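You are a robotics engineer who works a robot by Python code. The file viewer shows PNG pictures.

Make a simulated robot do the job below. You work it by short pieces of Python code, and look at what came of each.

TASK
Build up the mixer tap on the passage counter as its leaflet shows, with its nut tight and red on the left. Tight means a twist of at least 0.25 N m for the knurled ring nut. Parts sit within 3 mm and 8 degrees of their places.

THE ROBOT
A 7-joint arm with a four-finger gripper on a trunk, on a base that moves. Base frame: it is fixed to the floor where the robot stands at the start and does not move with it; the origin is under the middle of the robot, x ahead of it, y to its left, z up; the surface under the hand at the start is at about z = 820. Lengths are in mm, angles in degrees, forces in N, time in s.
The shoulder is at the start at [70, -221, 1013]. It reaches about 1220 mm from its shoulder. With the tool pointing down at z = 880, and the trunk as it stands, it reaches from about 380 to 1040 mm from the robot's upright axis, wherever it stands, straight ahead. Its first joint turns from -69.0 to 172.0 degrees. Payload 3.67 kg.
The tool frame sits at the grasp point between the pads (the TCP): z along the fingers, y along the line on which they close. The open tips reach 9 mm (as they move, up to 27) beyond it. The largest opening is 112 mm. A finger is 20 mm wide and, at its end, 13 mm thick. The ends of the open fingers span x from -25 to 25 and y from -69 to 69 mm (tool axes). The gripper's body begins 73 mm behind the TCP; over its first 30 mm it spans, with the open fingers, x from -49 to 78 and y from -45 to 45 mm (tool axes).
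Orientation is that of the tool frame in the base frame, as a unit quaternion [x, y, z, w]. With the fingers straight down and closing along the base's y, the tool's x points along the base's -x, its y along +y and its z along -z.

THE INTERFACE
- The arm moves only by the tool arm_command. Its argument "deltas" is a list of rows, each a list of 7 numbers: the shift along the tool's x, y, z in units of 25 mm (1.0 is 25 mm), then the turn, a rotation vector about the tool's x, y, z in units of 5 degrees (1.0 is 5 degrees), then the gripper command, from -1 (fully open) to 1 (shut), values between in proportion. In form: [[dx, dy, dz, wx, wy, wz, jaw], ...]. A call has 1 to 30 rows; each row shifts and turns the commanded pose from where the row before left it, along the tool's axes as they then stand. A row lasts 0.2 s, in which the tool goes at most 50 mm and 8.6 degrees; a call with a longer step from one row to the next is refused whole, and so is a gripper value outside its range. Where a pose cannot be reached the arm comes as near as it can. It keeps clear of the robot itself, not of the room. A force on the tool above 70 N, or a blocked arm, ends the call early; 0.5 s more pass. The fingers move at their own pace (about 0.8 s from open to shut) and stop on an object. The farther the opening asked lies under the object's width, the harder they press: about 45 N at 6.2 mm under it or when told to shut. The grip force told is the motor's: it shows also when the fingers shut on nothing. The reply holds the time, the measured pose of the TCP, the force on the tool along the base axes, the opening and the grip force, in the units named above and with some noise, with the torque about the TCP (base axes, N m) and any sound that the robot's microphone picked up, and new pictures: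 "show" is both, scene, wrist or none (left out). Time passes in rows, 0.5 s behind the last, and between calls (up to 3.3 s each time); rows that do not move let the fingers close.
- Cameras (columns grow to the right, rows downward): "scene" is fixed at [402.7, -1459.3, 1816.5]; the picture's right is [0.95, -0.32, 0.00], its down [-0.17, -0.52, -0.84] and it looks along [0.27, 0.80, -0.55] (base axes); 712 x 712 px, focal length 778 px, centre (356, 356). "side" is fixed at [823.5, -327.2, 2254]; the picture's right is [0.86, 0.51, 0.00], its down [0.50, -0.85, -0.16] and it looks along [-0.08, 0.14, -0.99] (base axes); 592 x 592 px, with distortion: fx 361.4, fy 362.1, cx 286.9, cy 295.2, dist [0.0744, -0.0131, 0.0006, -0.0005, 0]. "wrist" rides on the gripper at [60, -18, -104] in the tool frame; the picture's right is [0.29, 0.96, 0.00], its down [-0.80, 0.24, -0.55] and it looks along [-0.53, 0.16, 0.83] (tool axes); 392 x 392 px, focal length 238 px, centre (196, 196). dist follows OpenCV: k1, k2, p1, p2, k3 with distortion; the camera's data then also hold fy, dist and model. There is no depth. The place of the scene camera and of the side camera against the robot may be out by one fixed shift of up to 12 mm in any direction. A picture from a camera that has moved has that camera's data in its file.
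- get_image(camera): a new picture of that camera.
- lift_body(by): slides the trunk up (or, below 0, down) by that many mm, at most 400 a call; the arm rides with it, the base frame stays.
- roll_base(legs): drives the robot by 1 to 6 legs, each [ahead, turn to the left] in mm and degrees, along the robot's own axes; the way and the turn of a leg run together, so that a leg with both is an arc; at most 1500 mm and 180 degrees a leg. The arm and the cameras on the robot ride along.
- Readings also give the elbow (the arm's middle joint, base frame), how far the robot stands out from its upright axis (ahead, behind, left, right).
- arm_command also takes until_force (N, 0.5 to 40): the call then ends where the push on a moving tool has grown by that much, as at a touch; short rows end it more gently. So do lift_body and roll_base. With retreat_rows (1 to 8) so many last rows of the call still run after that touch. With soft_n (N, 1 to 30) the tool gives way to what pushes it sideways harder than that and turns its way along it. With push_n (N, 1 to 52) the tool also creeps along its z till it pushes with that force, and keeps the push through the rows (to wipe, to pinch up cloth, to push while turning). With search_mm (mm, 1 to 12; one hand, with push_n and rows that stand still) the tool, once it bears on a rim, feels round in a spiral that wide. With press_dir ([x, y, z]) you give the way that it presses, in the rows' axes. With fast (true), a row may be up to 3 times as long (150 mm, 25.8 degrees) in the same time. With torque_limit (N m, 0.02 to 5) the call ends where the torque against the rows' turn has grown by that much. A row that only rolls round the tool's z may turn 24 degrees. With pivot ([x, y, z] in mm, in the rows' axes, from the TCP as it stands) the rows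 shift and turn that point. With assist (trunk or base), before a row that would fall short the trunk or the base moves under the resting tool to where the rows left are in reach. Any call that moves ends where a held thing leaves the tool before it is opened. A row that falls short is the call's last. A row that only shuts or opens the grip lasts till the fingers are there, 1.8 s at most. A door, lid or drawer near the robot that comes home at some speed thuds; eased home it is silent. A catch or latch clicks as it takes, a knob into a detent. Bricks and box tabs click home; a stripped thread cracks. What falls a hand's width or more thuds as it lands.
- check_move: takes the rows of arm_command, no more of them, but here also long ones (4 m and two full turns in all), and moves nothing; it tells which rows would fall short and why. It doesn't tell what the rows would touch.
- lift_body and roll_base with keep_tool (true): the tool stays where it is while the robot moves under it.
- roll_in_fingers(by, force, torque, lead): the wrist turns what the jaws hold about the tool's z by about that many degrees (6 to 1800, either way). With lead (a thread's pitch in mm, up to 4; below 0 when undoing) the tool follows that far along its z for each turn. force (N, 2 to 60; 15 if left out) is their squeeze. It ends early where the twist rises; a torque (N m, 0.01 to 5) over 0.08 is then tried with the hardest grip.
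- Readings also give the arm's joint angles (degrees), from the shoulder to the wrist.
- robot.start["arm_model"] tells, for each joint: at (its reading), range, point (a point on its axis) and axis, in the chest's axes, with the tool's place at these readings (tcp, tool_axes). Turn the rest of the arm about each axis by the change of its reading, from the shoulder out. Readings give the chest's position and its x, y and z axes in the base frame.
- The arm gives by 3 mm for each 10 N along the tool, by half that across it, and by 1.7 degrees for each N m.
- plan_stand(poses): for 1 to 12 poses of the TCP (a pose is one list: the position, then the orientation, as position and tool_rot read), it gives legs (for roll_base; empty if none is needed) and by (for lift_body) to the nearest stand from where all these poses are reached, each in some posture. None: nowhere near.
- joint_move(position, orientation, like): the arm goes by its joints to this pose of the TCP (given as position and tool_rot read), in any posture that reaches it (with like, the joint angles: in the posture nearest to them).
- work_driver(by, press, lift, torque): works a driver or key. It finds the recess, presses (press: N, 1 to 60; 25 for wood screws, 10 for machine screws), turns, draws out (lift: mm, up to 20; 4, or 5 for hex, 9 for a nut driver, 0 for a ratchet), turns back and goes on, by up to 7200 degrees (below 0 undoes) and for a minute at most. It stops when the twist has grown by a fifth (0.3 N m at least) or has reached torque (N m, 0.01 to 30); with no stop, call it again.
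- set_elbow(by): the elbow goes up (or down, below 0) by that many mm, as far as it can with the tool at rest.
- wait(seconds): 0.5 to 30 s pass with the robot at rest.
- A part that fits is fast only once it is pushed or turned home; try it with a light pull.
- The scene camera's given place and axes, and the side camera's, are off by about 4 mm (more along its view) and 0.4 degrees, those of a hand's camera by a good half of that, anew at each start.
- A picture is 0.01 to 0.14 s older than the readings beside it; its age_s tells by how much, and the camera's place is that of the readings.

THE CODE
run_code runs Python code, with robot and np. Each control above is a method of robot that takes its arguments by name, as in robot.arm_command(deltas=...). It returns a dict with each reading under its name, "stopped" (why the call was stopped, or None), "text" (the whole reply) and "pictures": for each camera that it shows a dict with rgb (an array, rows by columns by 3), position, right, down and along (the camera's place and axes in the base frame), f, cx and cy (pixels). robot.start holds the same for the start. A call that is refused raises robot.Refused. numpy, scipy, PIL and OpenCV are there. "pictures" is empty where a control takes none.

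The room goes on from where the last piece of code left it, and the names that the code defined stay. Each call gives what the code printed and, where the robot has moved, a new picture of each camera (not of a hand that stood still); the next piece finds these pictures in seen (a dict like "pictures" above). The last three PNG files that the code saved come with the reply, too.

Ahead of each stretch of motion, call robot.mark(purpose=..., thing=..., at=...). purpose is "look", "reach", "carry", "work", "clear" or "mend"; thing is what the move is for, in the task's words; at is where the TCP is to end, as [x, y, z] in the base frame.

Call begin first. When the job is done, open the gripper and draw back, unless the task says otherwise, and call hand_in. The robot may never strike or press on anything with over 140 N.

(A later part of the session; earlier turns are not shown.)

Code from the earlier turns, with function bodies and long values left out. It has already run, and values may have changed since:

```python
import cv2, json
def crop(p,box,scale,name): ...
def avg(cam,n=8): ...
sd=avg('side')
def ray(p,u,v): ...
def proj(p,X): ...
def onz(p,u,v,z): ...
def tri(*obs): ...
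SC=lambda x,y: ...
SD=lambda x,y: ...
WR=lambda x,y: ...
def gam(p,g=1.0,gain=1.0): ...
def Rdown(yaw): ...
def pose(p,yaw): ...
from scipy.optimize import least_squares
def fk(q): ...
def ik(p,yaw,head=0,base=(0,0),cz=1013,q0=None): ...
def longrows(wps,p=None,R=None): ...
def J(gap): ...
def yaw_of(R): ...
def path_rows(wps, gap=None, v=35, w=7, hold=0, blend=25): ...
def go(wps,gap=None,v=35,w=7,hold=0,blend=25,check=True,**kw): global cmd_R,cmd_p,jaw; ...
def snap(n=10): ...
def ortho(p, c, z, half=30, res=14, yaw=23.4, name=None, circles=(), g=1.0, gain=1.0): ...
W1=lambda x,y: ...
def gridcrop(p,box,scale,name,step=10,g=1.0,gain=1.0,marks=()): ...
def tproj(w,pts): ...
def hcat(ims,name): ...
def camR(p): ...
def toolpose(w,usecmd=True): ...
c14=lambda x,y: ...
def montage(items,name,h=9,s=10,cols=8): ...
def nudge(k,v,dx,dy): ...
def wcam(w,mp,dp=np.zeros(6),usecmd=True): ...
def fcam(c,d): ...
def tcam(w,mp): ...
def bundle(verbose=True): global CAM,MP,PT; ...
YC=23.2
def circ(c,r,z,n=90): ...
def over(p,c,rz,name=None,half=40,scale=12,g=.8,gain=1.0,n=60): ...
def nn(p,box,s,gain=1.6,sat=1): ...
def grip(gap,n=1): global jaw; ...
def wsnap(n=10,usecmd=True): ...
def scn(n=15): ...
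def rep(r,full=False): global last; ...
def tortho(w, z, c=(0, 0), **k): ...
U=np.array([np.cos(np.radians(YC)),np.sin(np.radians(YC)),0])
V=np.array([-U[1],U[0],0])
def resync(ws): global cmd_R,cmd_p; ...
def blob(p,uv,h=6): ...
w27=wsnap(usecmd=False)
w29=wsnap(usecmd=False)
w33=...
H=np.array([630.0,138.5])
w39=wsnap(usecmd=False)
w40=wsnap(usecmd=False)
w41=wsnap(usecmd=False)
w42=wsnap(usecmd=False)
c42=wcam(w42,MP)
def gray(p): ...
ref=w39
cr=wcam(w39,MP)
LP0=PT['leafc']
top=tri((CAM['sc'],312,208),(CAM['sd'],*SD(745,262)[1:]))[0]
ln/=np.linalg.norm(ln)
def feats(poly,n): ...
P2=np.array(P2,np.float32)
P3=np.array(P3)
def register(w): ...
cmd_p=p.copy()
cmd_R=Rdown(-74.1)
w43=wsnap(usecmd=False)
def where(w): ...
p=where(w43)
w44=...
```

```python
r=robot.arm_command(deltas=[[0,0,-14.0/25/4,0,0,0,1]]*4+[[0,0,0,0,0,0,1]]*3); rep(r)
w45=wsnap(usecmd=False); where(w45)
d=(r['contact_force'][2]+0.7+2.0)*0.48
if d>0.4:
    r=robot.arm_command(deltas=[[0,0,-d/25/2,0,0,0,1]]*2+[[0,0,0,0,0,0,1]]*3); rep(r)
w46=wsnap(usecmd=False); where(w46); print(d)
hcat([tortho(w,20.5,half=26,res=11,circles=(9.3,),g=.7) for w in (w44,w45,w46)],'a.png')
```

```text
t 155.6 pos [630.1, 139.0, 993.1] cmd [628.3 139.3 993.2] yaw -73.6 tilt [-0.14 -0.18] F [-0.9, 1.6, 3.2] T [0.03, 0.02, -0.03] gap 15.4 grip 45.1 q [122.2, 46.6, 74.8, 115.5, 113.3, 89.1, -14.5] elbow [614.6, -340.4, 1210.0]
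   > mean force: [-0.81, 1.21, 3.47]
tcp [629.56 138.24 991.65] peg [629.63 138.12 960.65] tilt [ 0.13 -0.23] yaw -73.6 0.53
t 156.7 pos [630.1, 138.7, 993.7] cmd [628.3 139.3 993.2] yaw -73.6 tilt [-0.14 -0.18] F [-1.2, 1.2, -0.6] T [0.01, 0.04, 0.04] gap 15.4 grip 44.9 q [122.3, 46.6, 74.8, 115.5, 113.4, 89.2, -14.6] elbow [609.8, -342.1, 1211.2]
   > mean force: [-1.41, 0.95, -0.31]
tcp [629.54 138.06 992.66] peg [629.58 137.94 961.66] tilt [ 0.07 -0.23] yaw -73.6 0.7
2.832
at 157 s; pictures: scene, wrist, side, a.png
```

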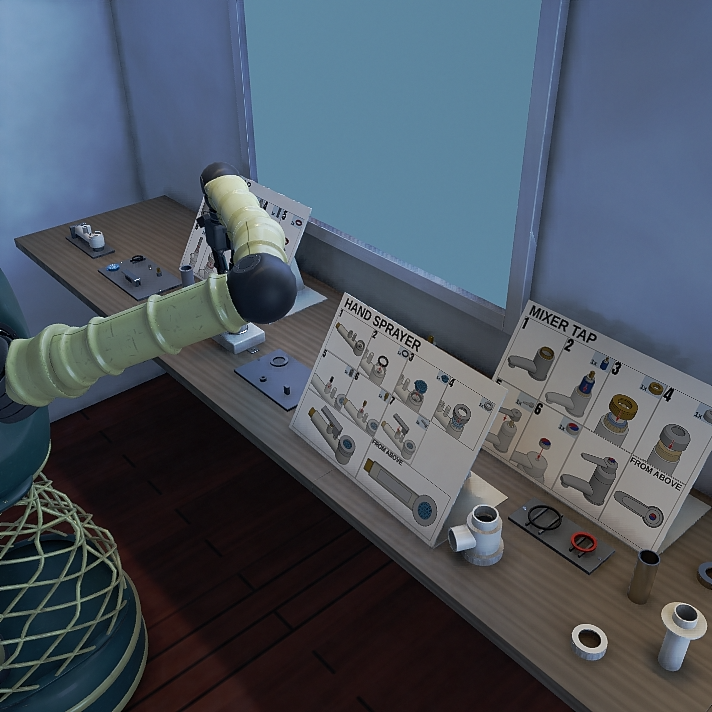

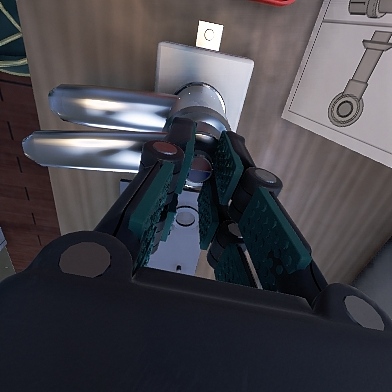

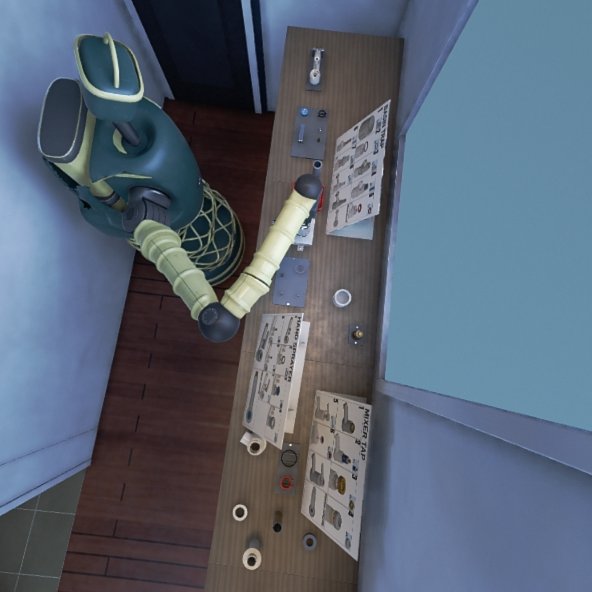

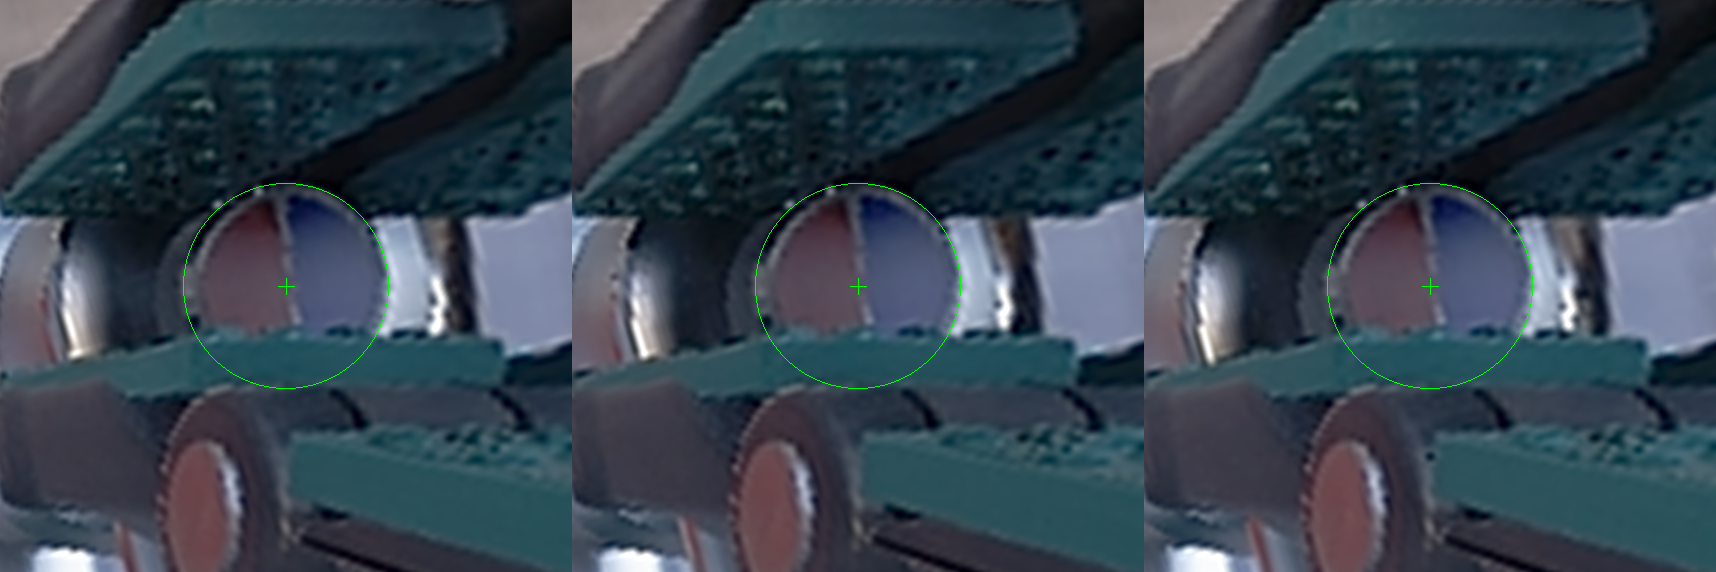

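```python
robot.mark(purpose='mend',thing='red and blue cap',at=[629.4,138.2,991.5])
r=robot.arm_command(deltas=[[0,0,2.2/25,0,0,0,1]]+[[0,0,0,0,0,0,1]]); rep(r)
w47=wsnap(usecmd=False); where(w47)
r=grip(32)
w48=wsnap(20,usecmd=False); where(w48)
hcat([tortho(w,20.5,half=26,res=16,circles=(9.3,),g=.7) for w in (w47,w48)],'a.png')
p,R,e=register(w48); c48=wcam(dict(w48,pose=(p,R)),MP)
p,R,e=register(w47); c47=wcam(dict(w47,pose=(p,R)),MP)
hcat([ortho(c,H,962.5,half=24,res=17,yaw=YC,circles=(9.2,18.5),g=.6) for c in (c47,c48)],'b.png')
```

```text
t 157.2 pos [630.0, 138.7, 993.2] cmd [628.3 139.3 993.2] yaw -73.6 tilt [-0.14 -0.18] F [-1.2, 0.7, 2.7] T [0.02, -0.01, -0.01] gap 15.4 grip 44.5 q [122.2, 46.6, 74.7, 115.5, 113.3, 89.1, -14.5] elbow [609.8, -342.1, 1211.2]
tcp [629.46 138.02 991.65] peg [629.54 137.91 960.65] tilt [ 0.15 -0.22] yaw -73.6 0.5
t 157.8 pos [631.6, 138.7, 993.1] cmd [628.3 139.3 993.2] yaw -73.6 tilt [-0.23 -0.11] F [0.9, 0.7, 3.8] T [-0.03, 0.05, -0.02] gap 31.9 grip 0.1 q [122.2, 46.7, 74.8, 115.5, 113.3, 89.1, -14.6] elbow [609.5, -341.2, 1208.1]
   > mean force: [0.06, 0.91, 2.64]
   > heard: snap
tcp [629.96 137.56 991.53] peg [630.02 137.5  960.53] tilt [ 0.11 -0.11] yaw -73.7 0.64
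at 158 s; pictures: scene, wrist, side, a.png, b.png
```

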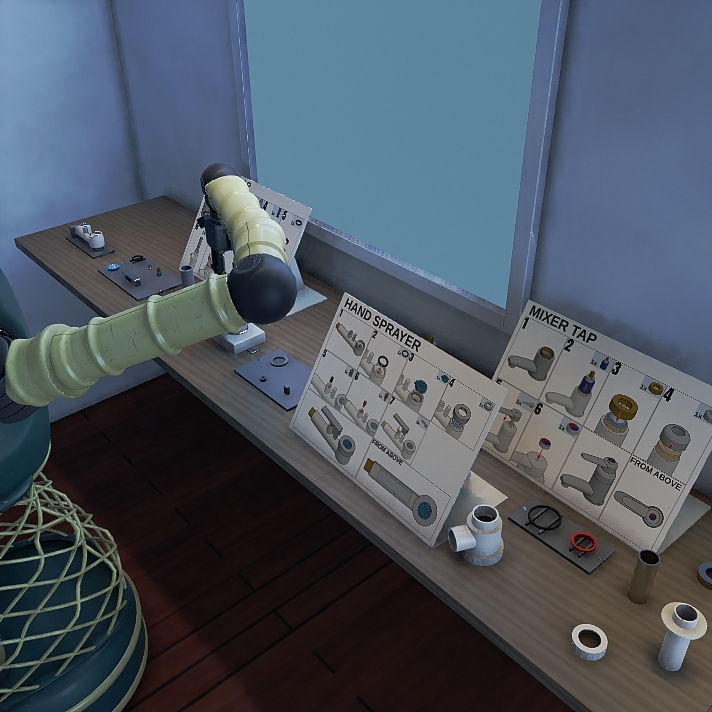

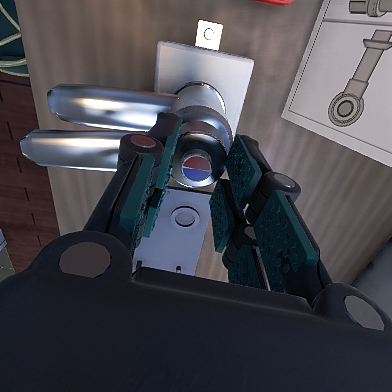

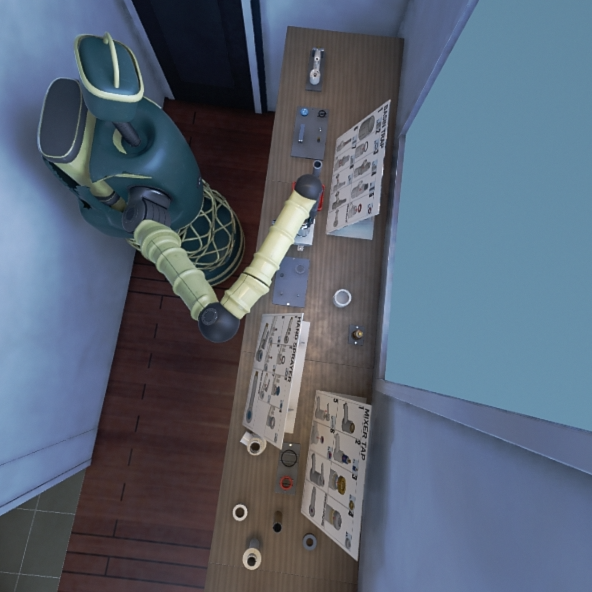

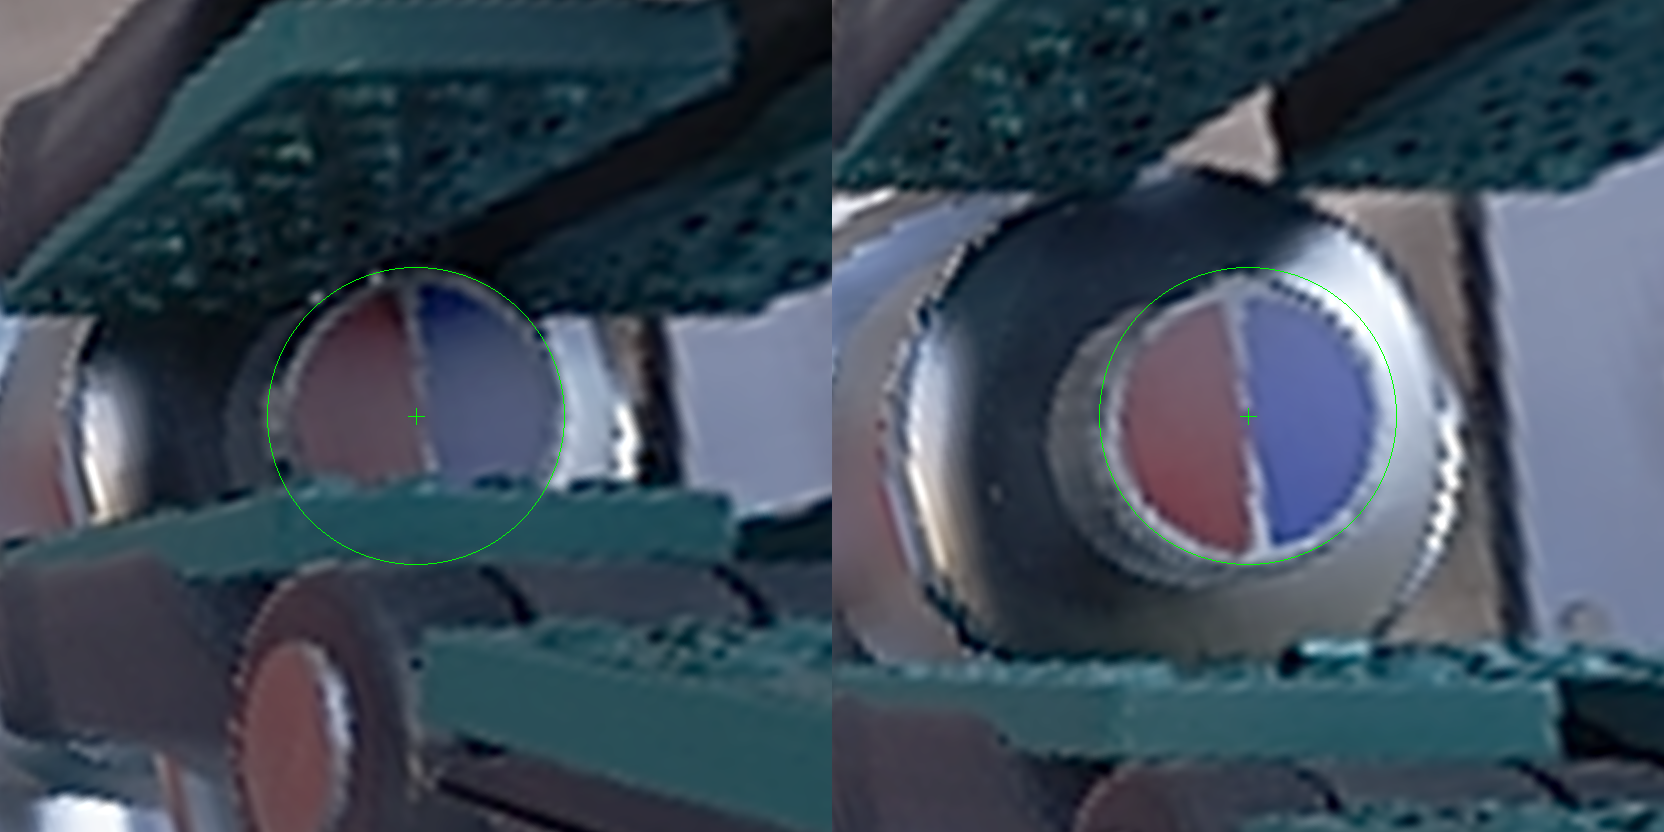

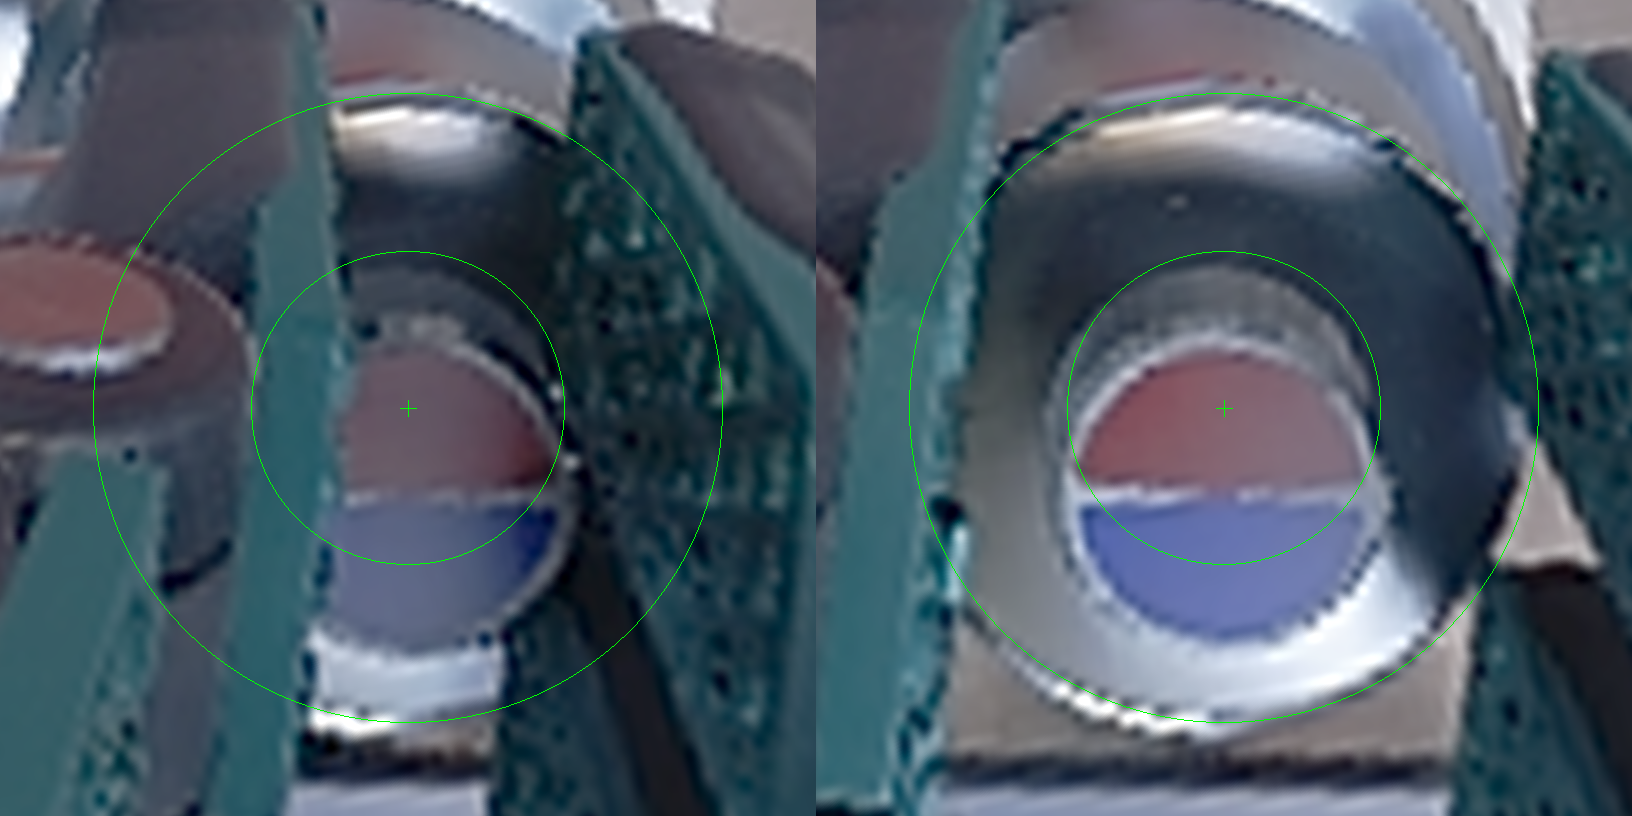

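```python
robot.mark(purpose='work',thing='red and blue cap',at=[629.8,137.8,993.2])
r=robot.arm_command(deltas=[[0,-0.2/25,-3.0/25,0,0,0,J(32)],[0,0,0,0,0,0,J(13)],[0,0,0,0,0,0,J(13)],[0,0,0,0,0,0,J(13)]]); jaw=J(13); rep(r)
w49=wsnap(usecmd=False); p0=where(w49)
d=(r['contact_force'][2]+0.7+2.0)*0.48; print(d)
if d>0.3:
    r=robot.arm_command(deltas=[[0,0,-d/25,0,0,0,jaw]]+[[0,0,0,0,0,0,jaw]]*3); rep(r)
w50=wsnap(usecmd=False); p1=where(w50)
hcat([tortho(w,20.5,half=26,res=11,circles=(9.3,),g=.7) for w in (w48,w49,w50)],'a.png')
```

```text
t 159.1 pos [629.8, 138.4, 993.9] cmd [628.3 139.3 993.2] yaw -73.7 tilt [-0.11 -0.34] F [-1.7, -1.9, -0.2] T [-0.06, 0.01, -0.04] gap 16.9 grip 16.9 q [122.3, 46.6, 74.8, 115.3, 113.6, 89.3, -14.7] elbow [608.9, -341.7, 1214.4]
   > mean force: [-1.88, -2.28, 0.56]
tcp [629.7  137.41 993.42] peg [629.68 137.23 962.42] tilt [-0.04 -0.33] yaw -73.6 0.53
1.2
t 160.0 pos [629.8, 138.5, 993.9] cmd [628.3 139.3 993.2] yaw -73.7 tilt [-0.11 -0.34] F [-2.7, -1.2, -1.8] T [-0.04, 0.0, -0.04] gap 16.3 grip 17.2 q [122.3, 46.6, 74.7, 115.3, 113.6, 89.3, -14.7] elbow [608.9, -341.7, 1214.4]
   > mean force: [-2.68, -2.03, -1.79]
tcp [629.79 137.5  993.49] peg [629.73 137.3  962.49] tilt [-0.12 -0.38] yaw -73.6 0.43
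at 160 s; pictures: scene, wrist, side, a.png
```

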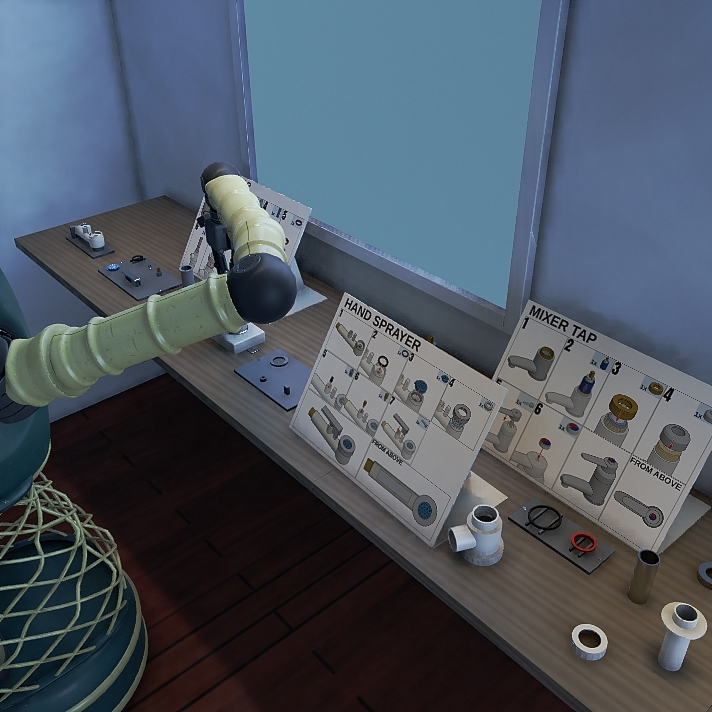

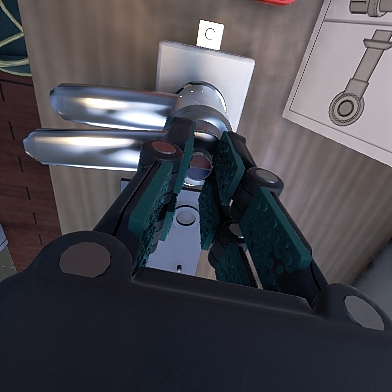

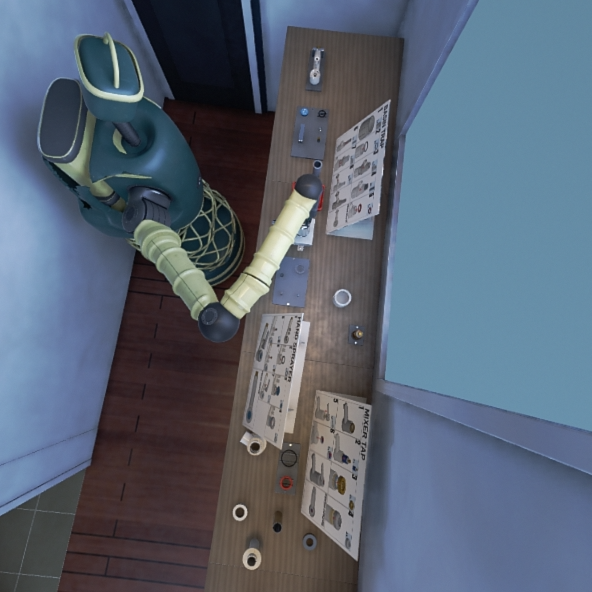

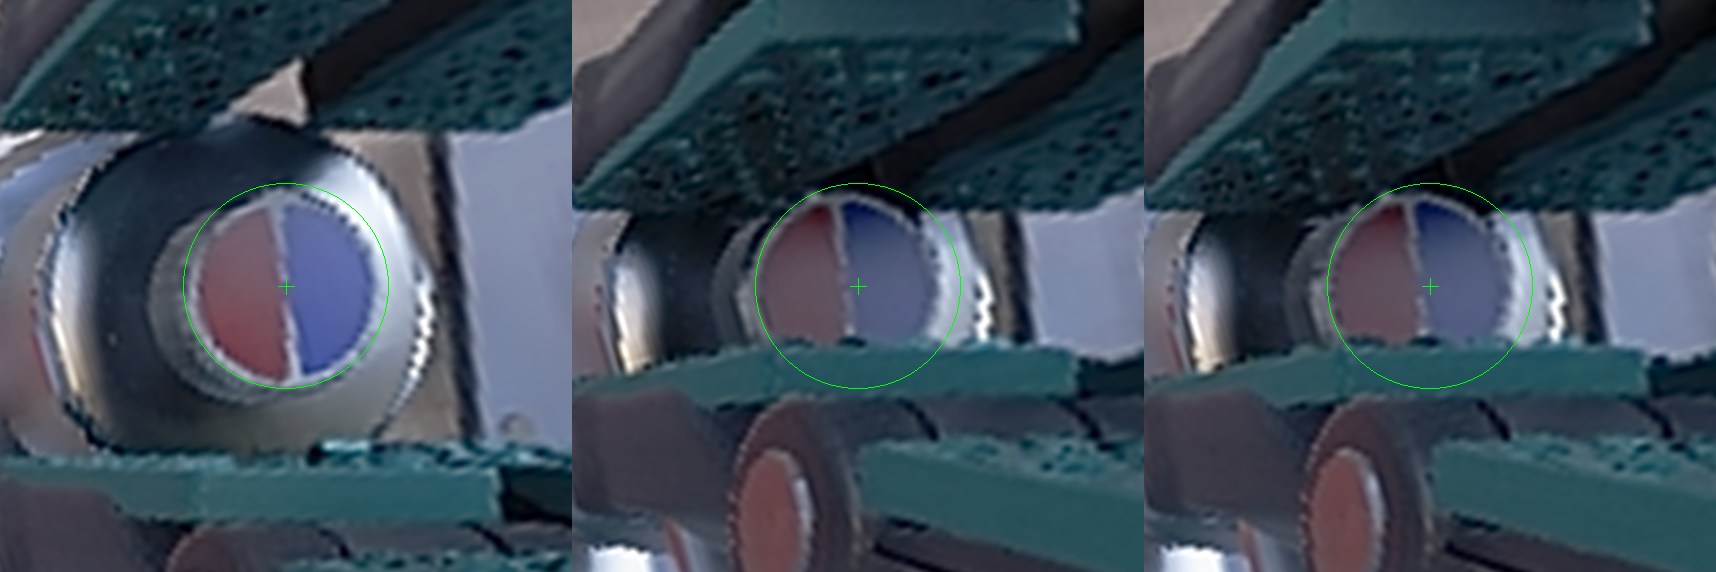

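```python
robot.mark(purpose='clear',thing='mixer tap',at=[570,225,1110])
r=grip(40)
cmd_p=np.array([630,138,994.5]); cmd_R=Rdown(-73.7)
r=go([([630,138,1040],-73.7),([570,225,1110],-73.7)],gap=112,hold=1)
w51=wsnap(usecmd=False); c51=wcam(w51,MP)
sF=scn(25); dF=avg('side',25)
u,v=proj(c51,[600,125,940])[0].astype(int)
hcat([gridcrop(sF,(180,270,275,365),9,None,step=100),gridcrop(w51,(u-55,v-55,u+55,v+55),7,None,step=100)],'a.png')
hcat([gridcrop(sd,(215,30,405,585),2,None,step=1000),gridcrop(dF,(215,30,405,585),2,None,step=1000)],'b.png')
ortho(c51,np.r_[H,0]-40*U,971,half=75,res=6,yaw=YC,name='c.png',g=.8)
```

```text
t 160.6 pos [631.0, 138.7, 994.6] cmd [628.3 139.3 993.2] yaw -73.7 tilt [-0.11 -0.34] F [0.6, -0.9, 0.5] T [0.01, 0.02, 0.0] gap 39.6 grip 0.1 q [122.3, 46.5, 74.8, 115.2, 113.7, 89.4, -14.8] elbow [611.9, -342.1, 1213.1]
   > mean force: [-1.36, -0.76, -0.93]
t 162.7 pos [569.7, 225.5, 1113.5] cmd [ 570.  225. 1110.] yaw -73.7 tilt [-0.02 -0.41] F [0.4, 0.0, 0.5] T [-0.01, -0.02, 0.02] gap 112.0 grip 0.0 q [128.4, 34.6, 80.2, 107.1, 123.6, 93.6, -9.6] elbow [596.7, -252.0, 1285.2]
at 163 s; pictures: scene, wrist, side, a.png, b.png, c.png
```

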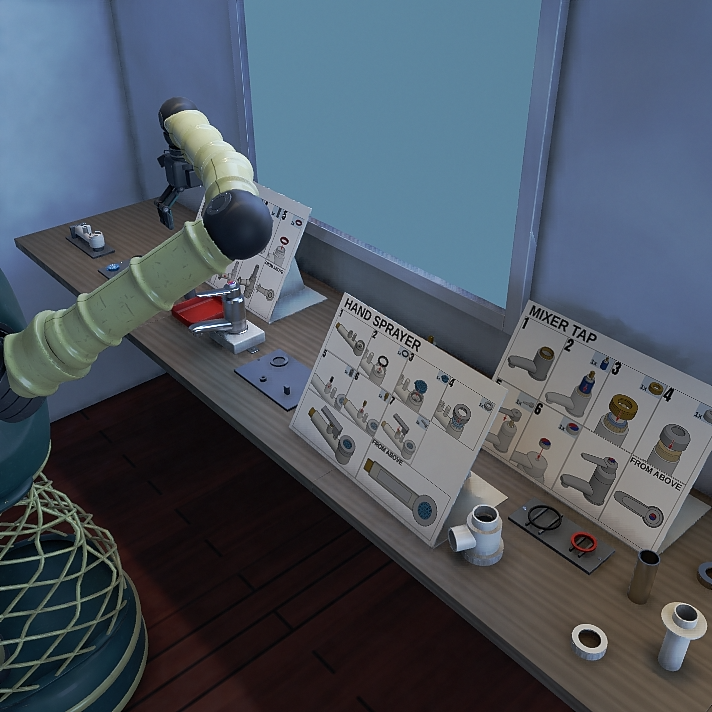

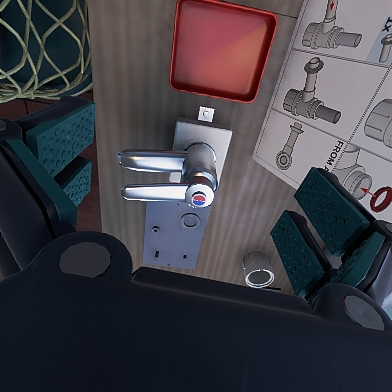

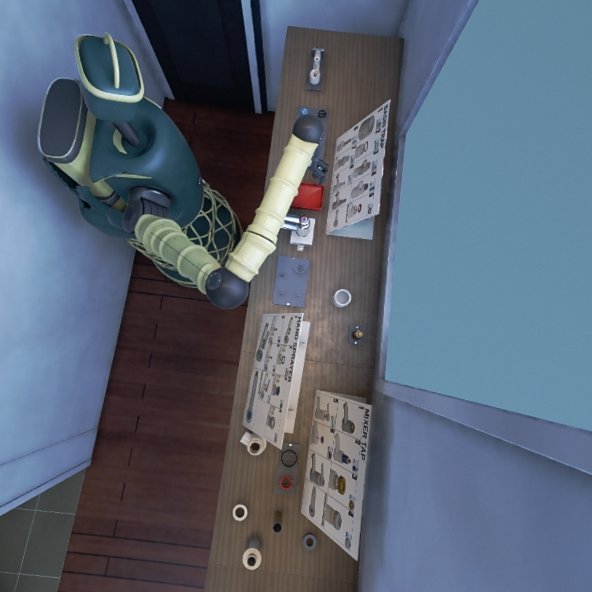

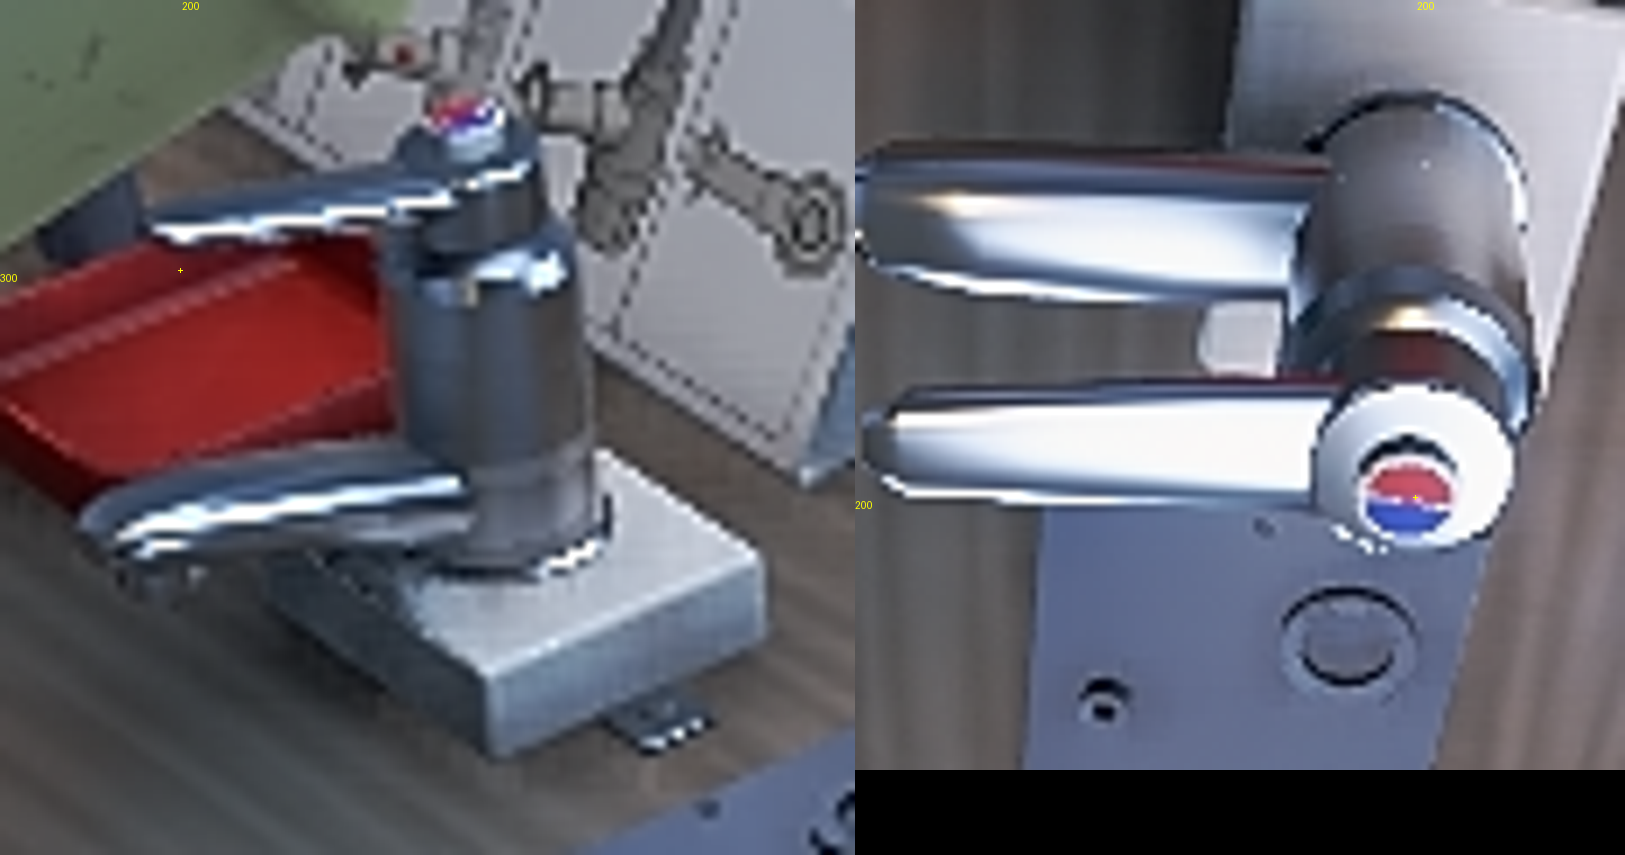

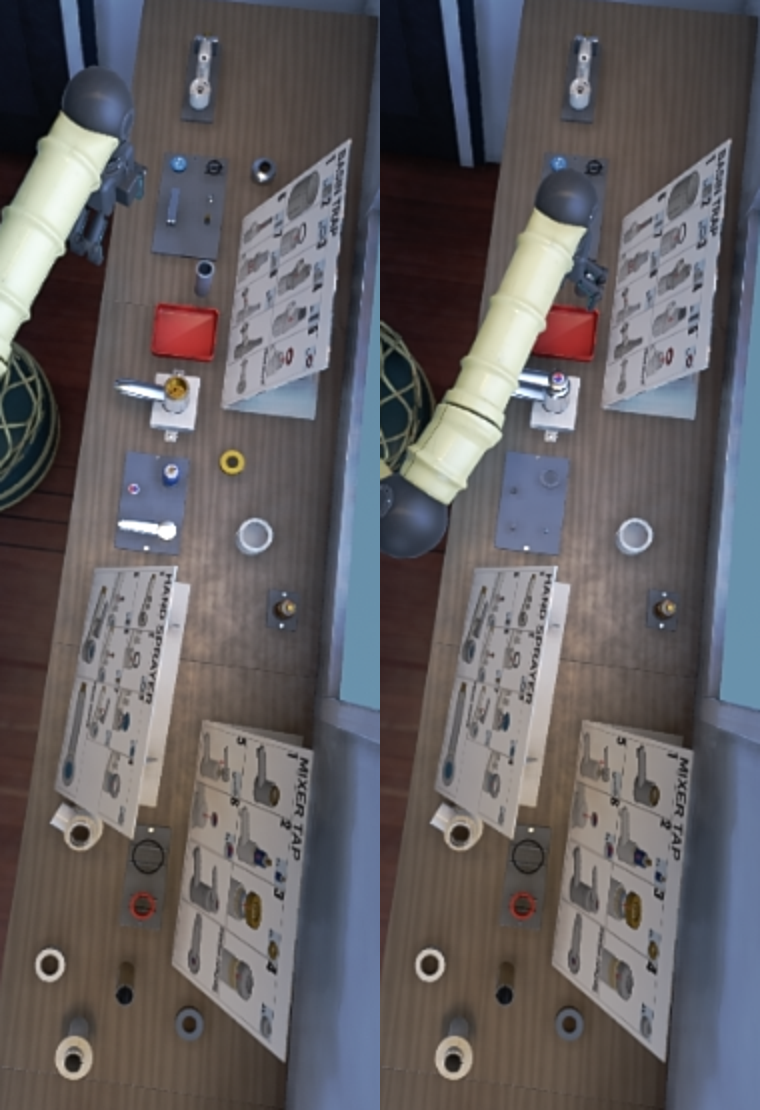

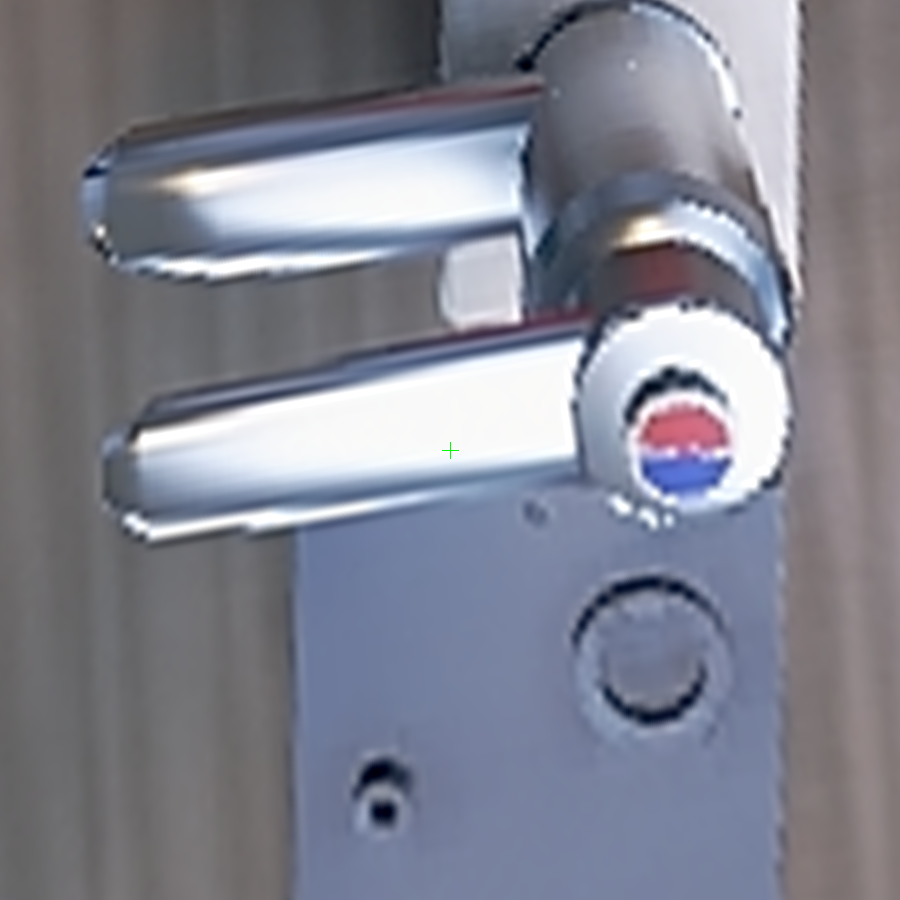

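Request:
hand_in()

```text
Handed in.
```

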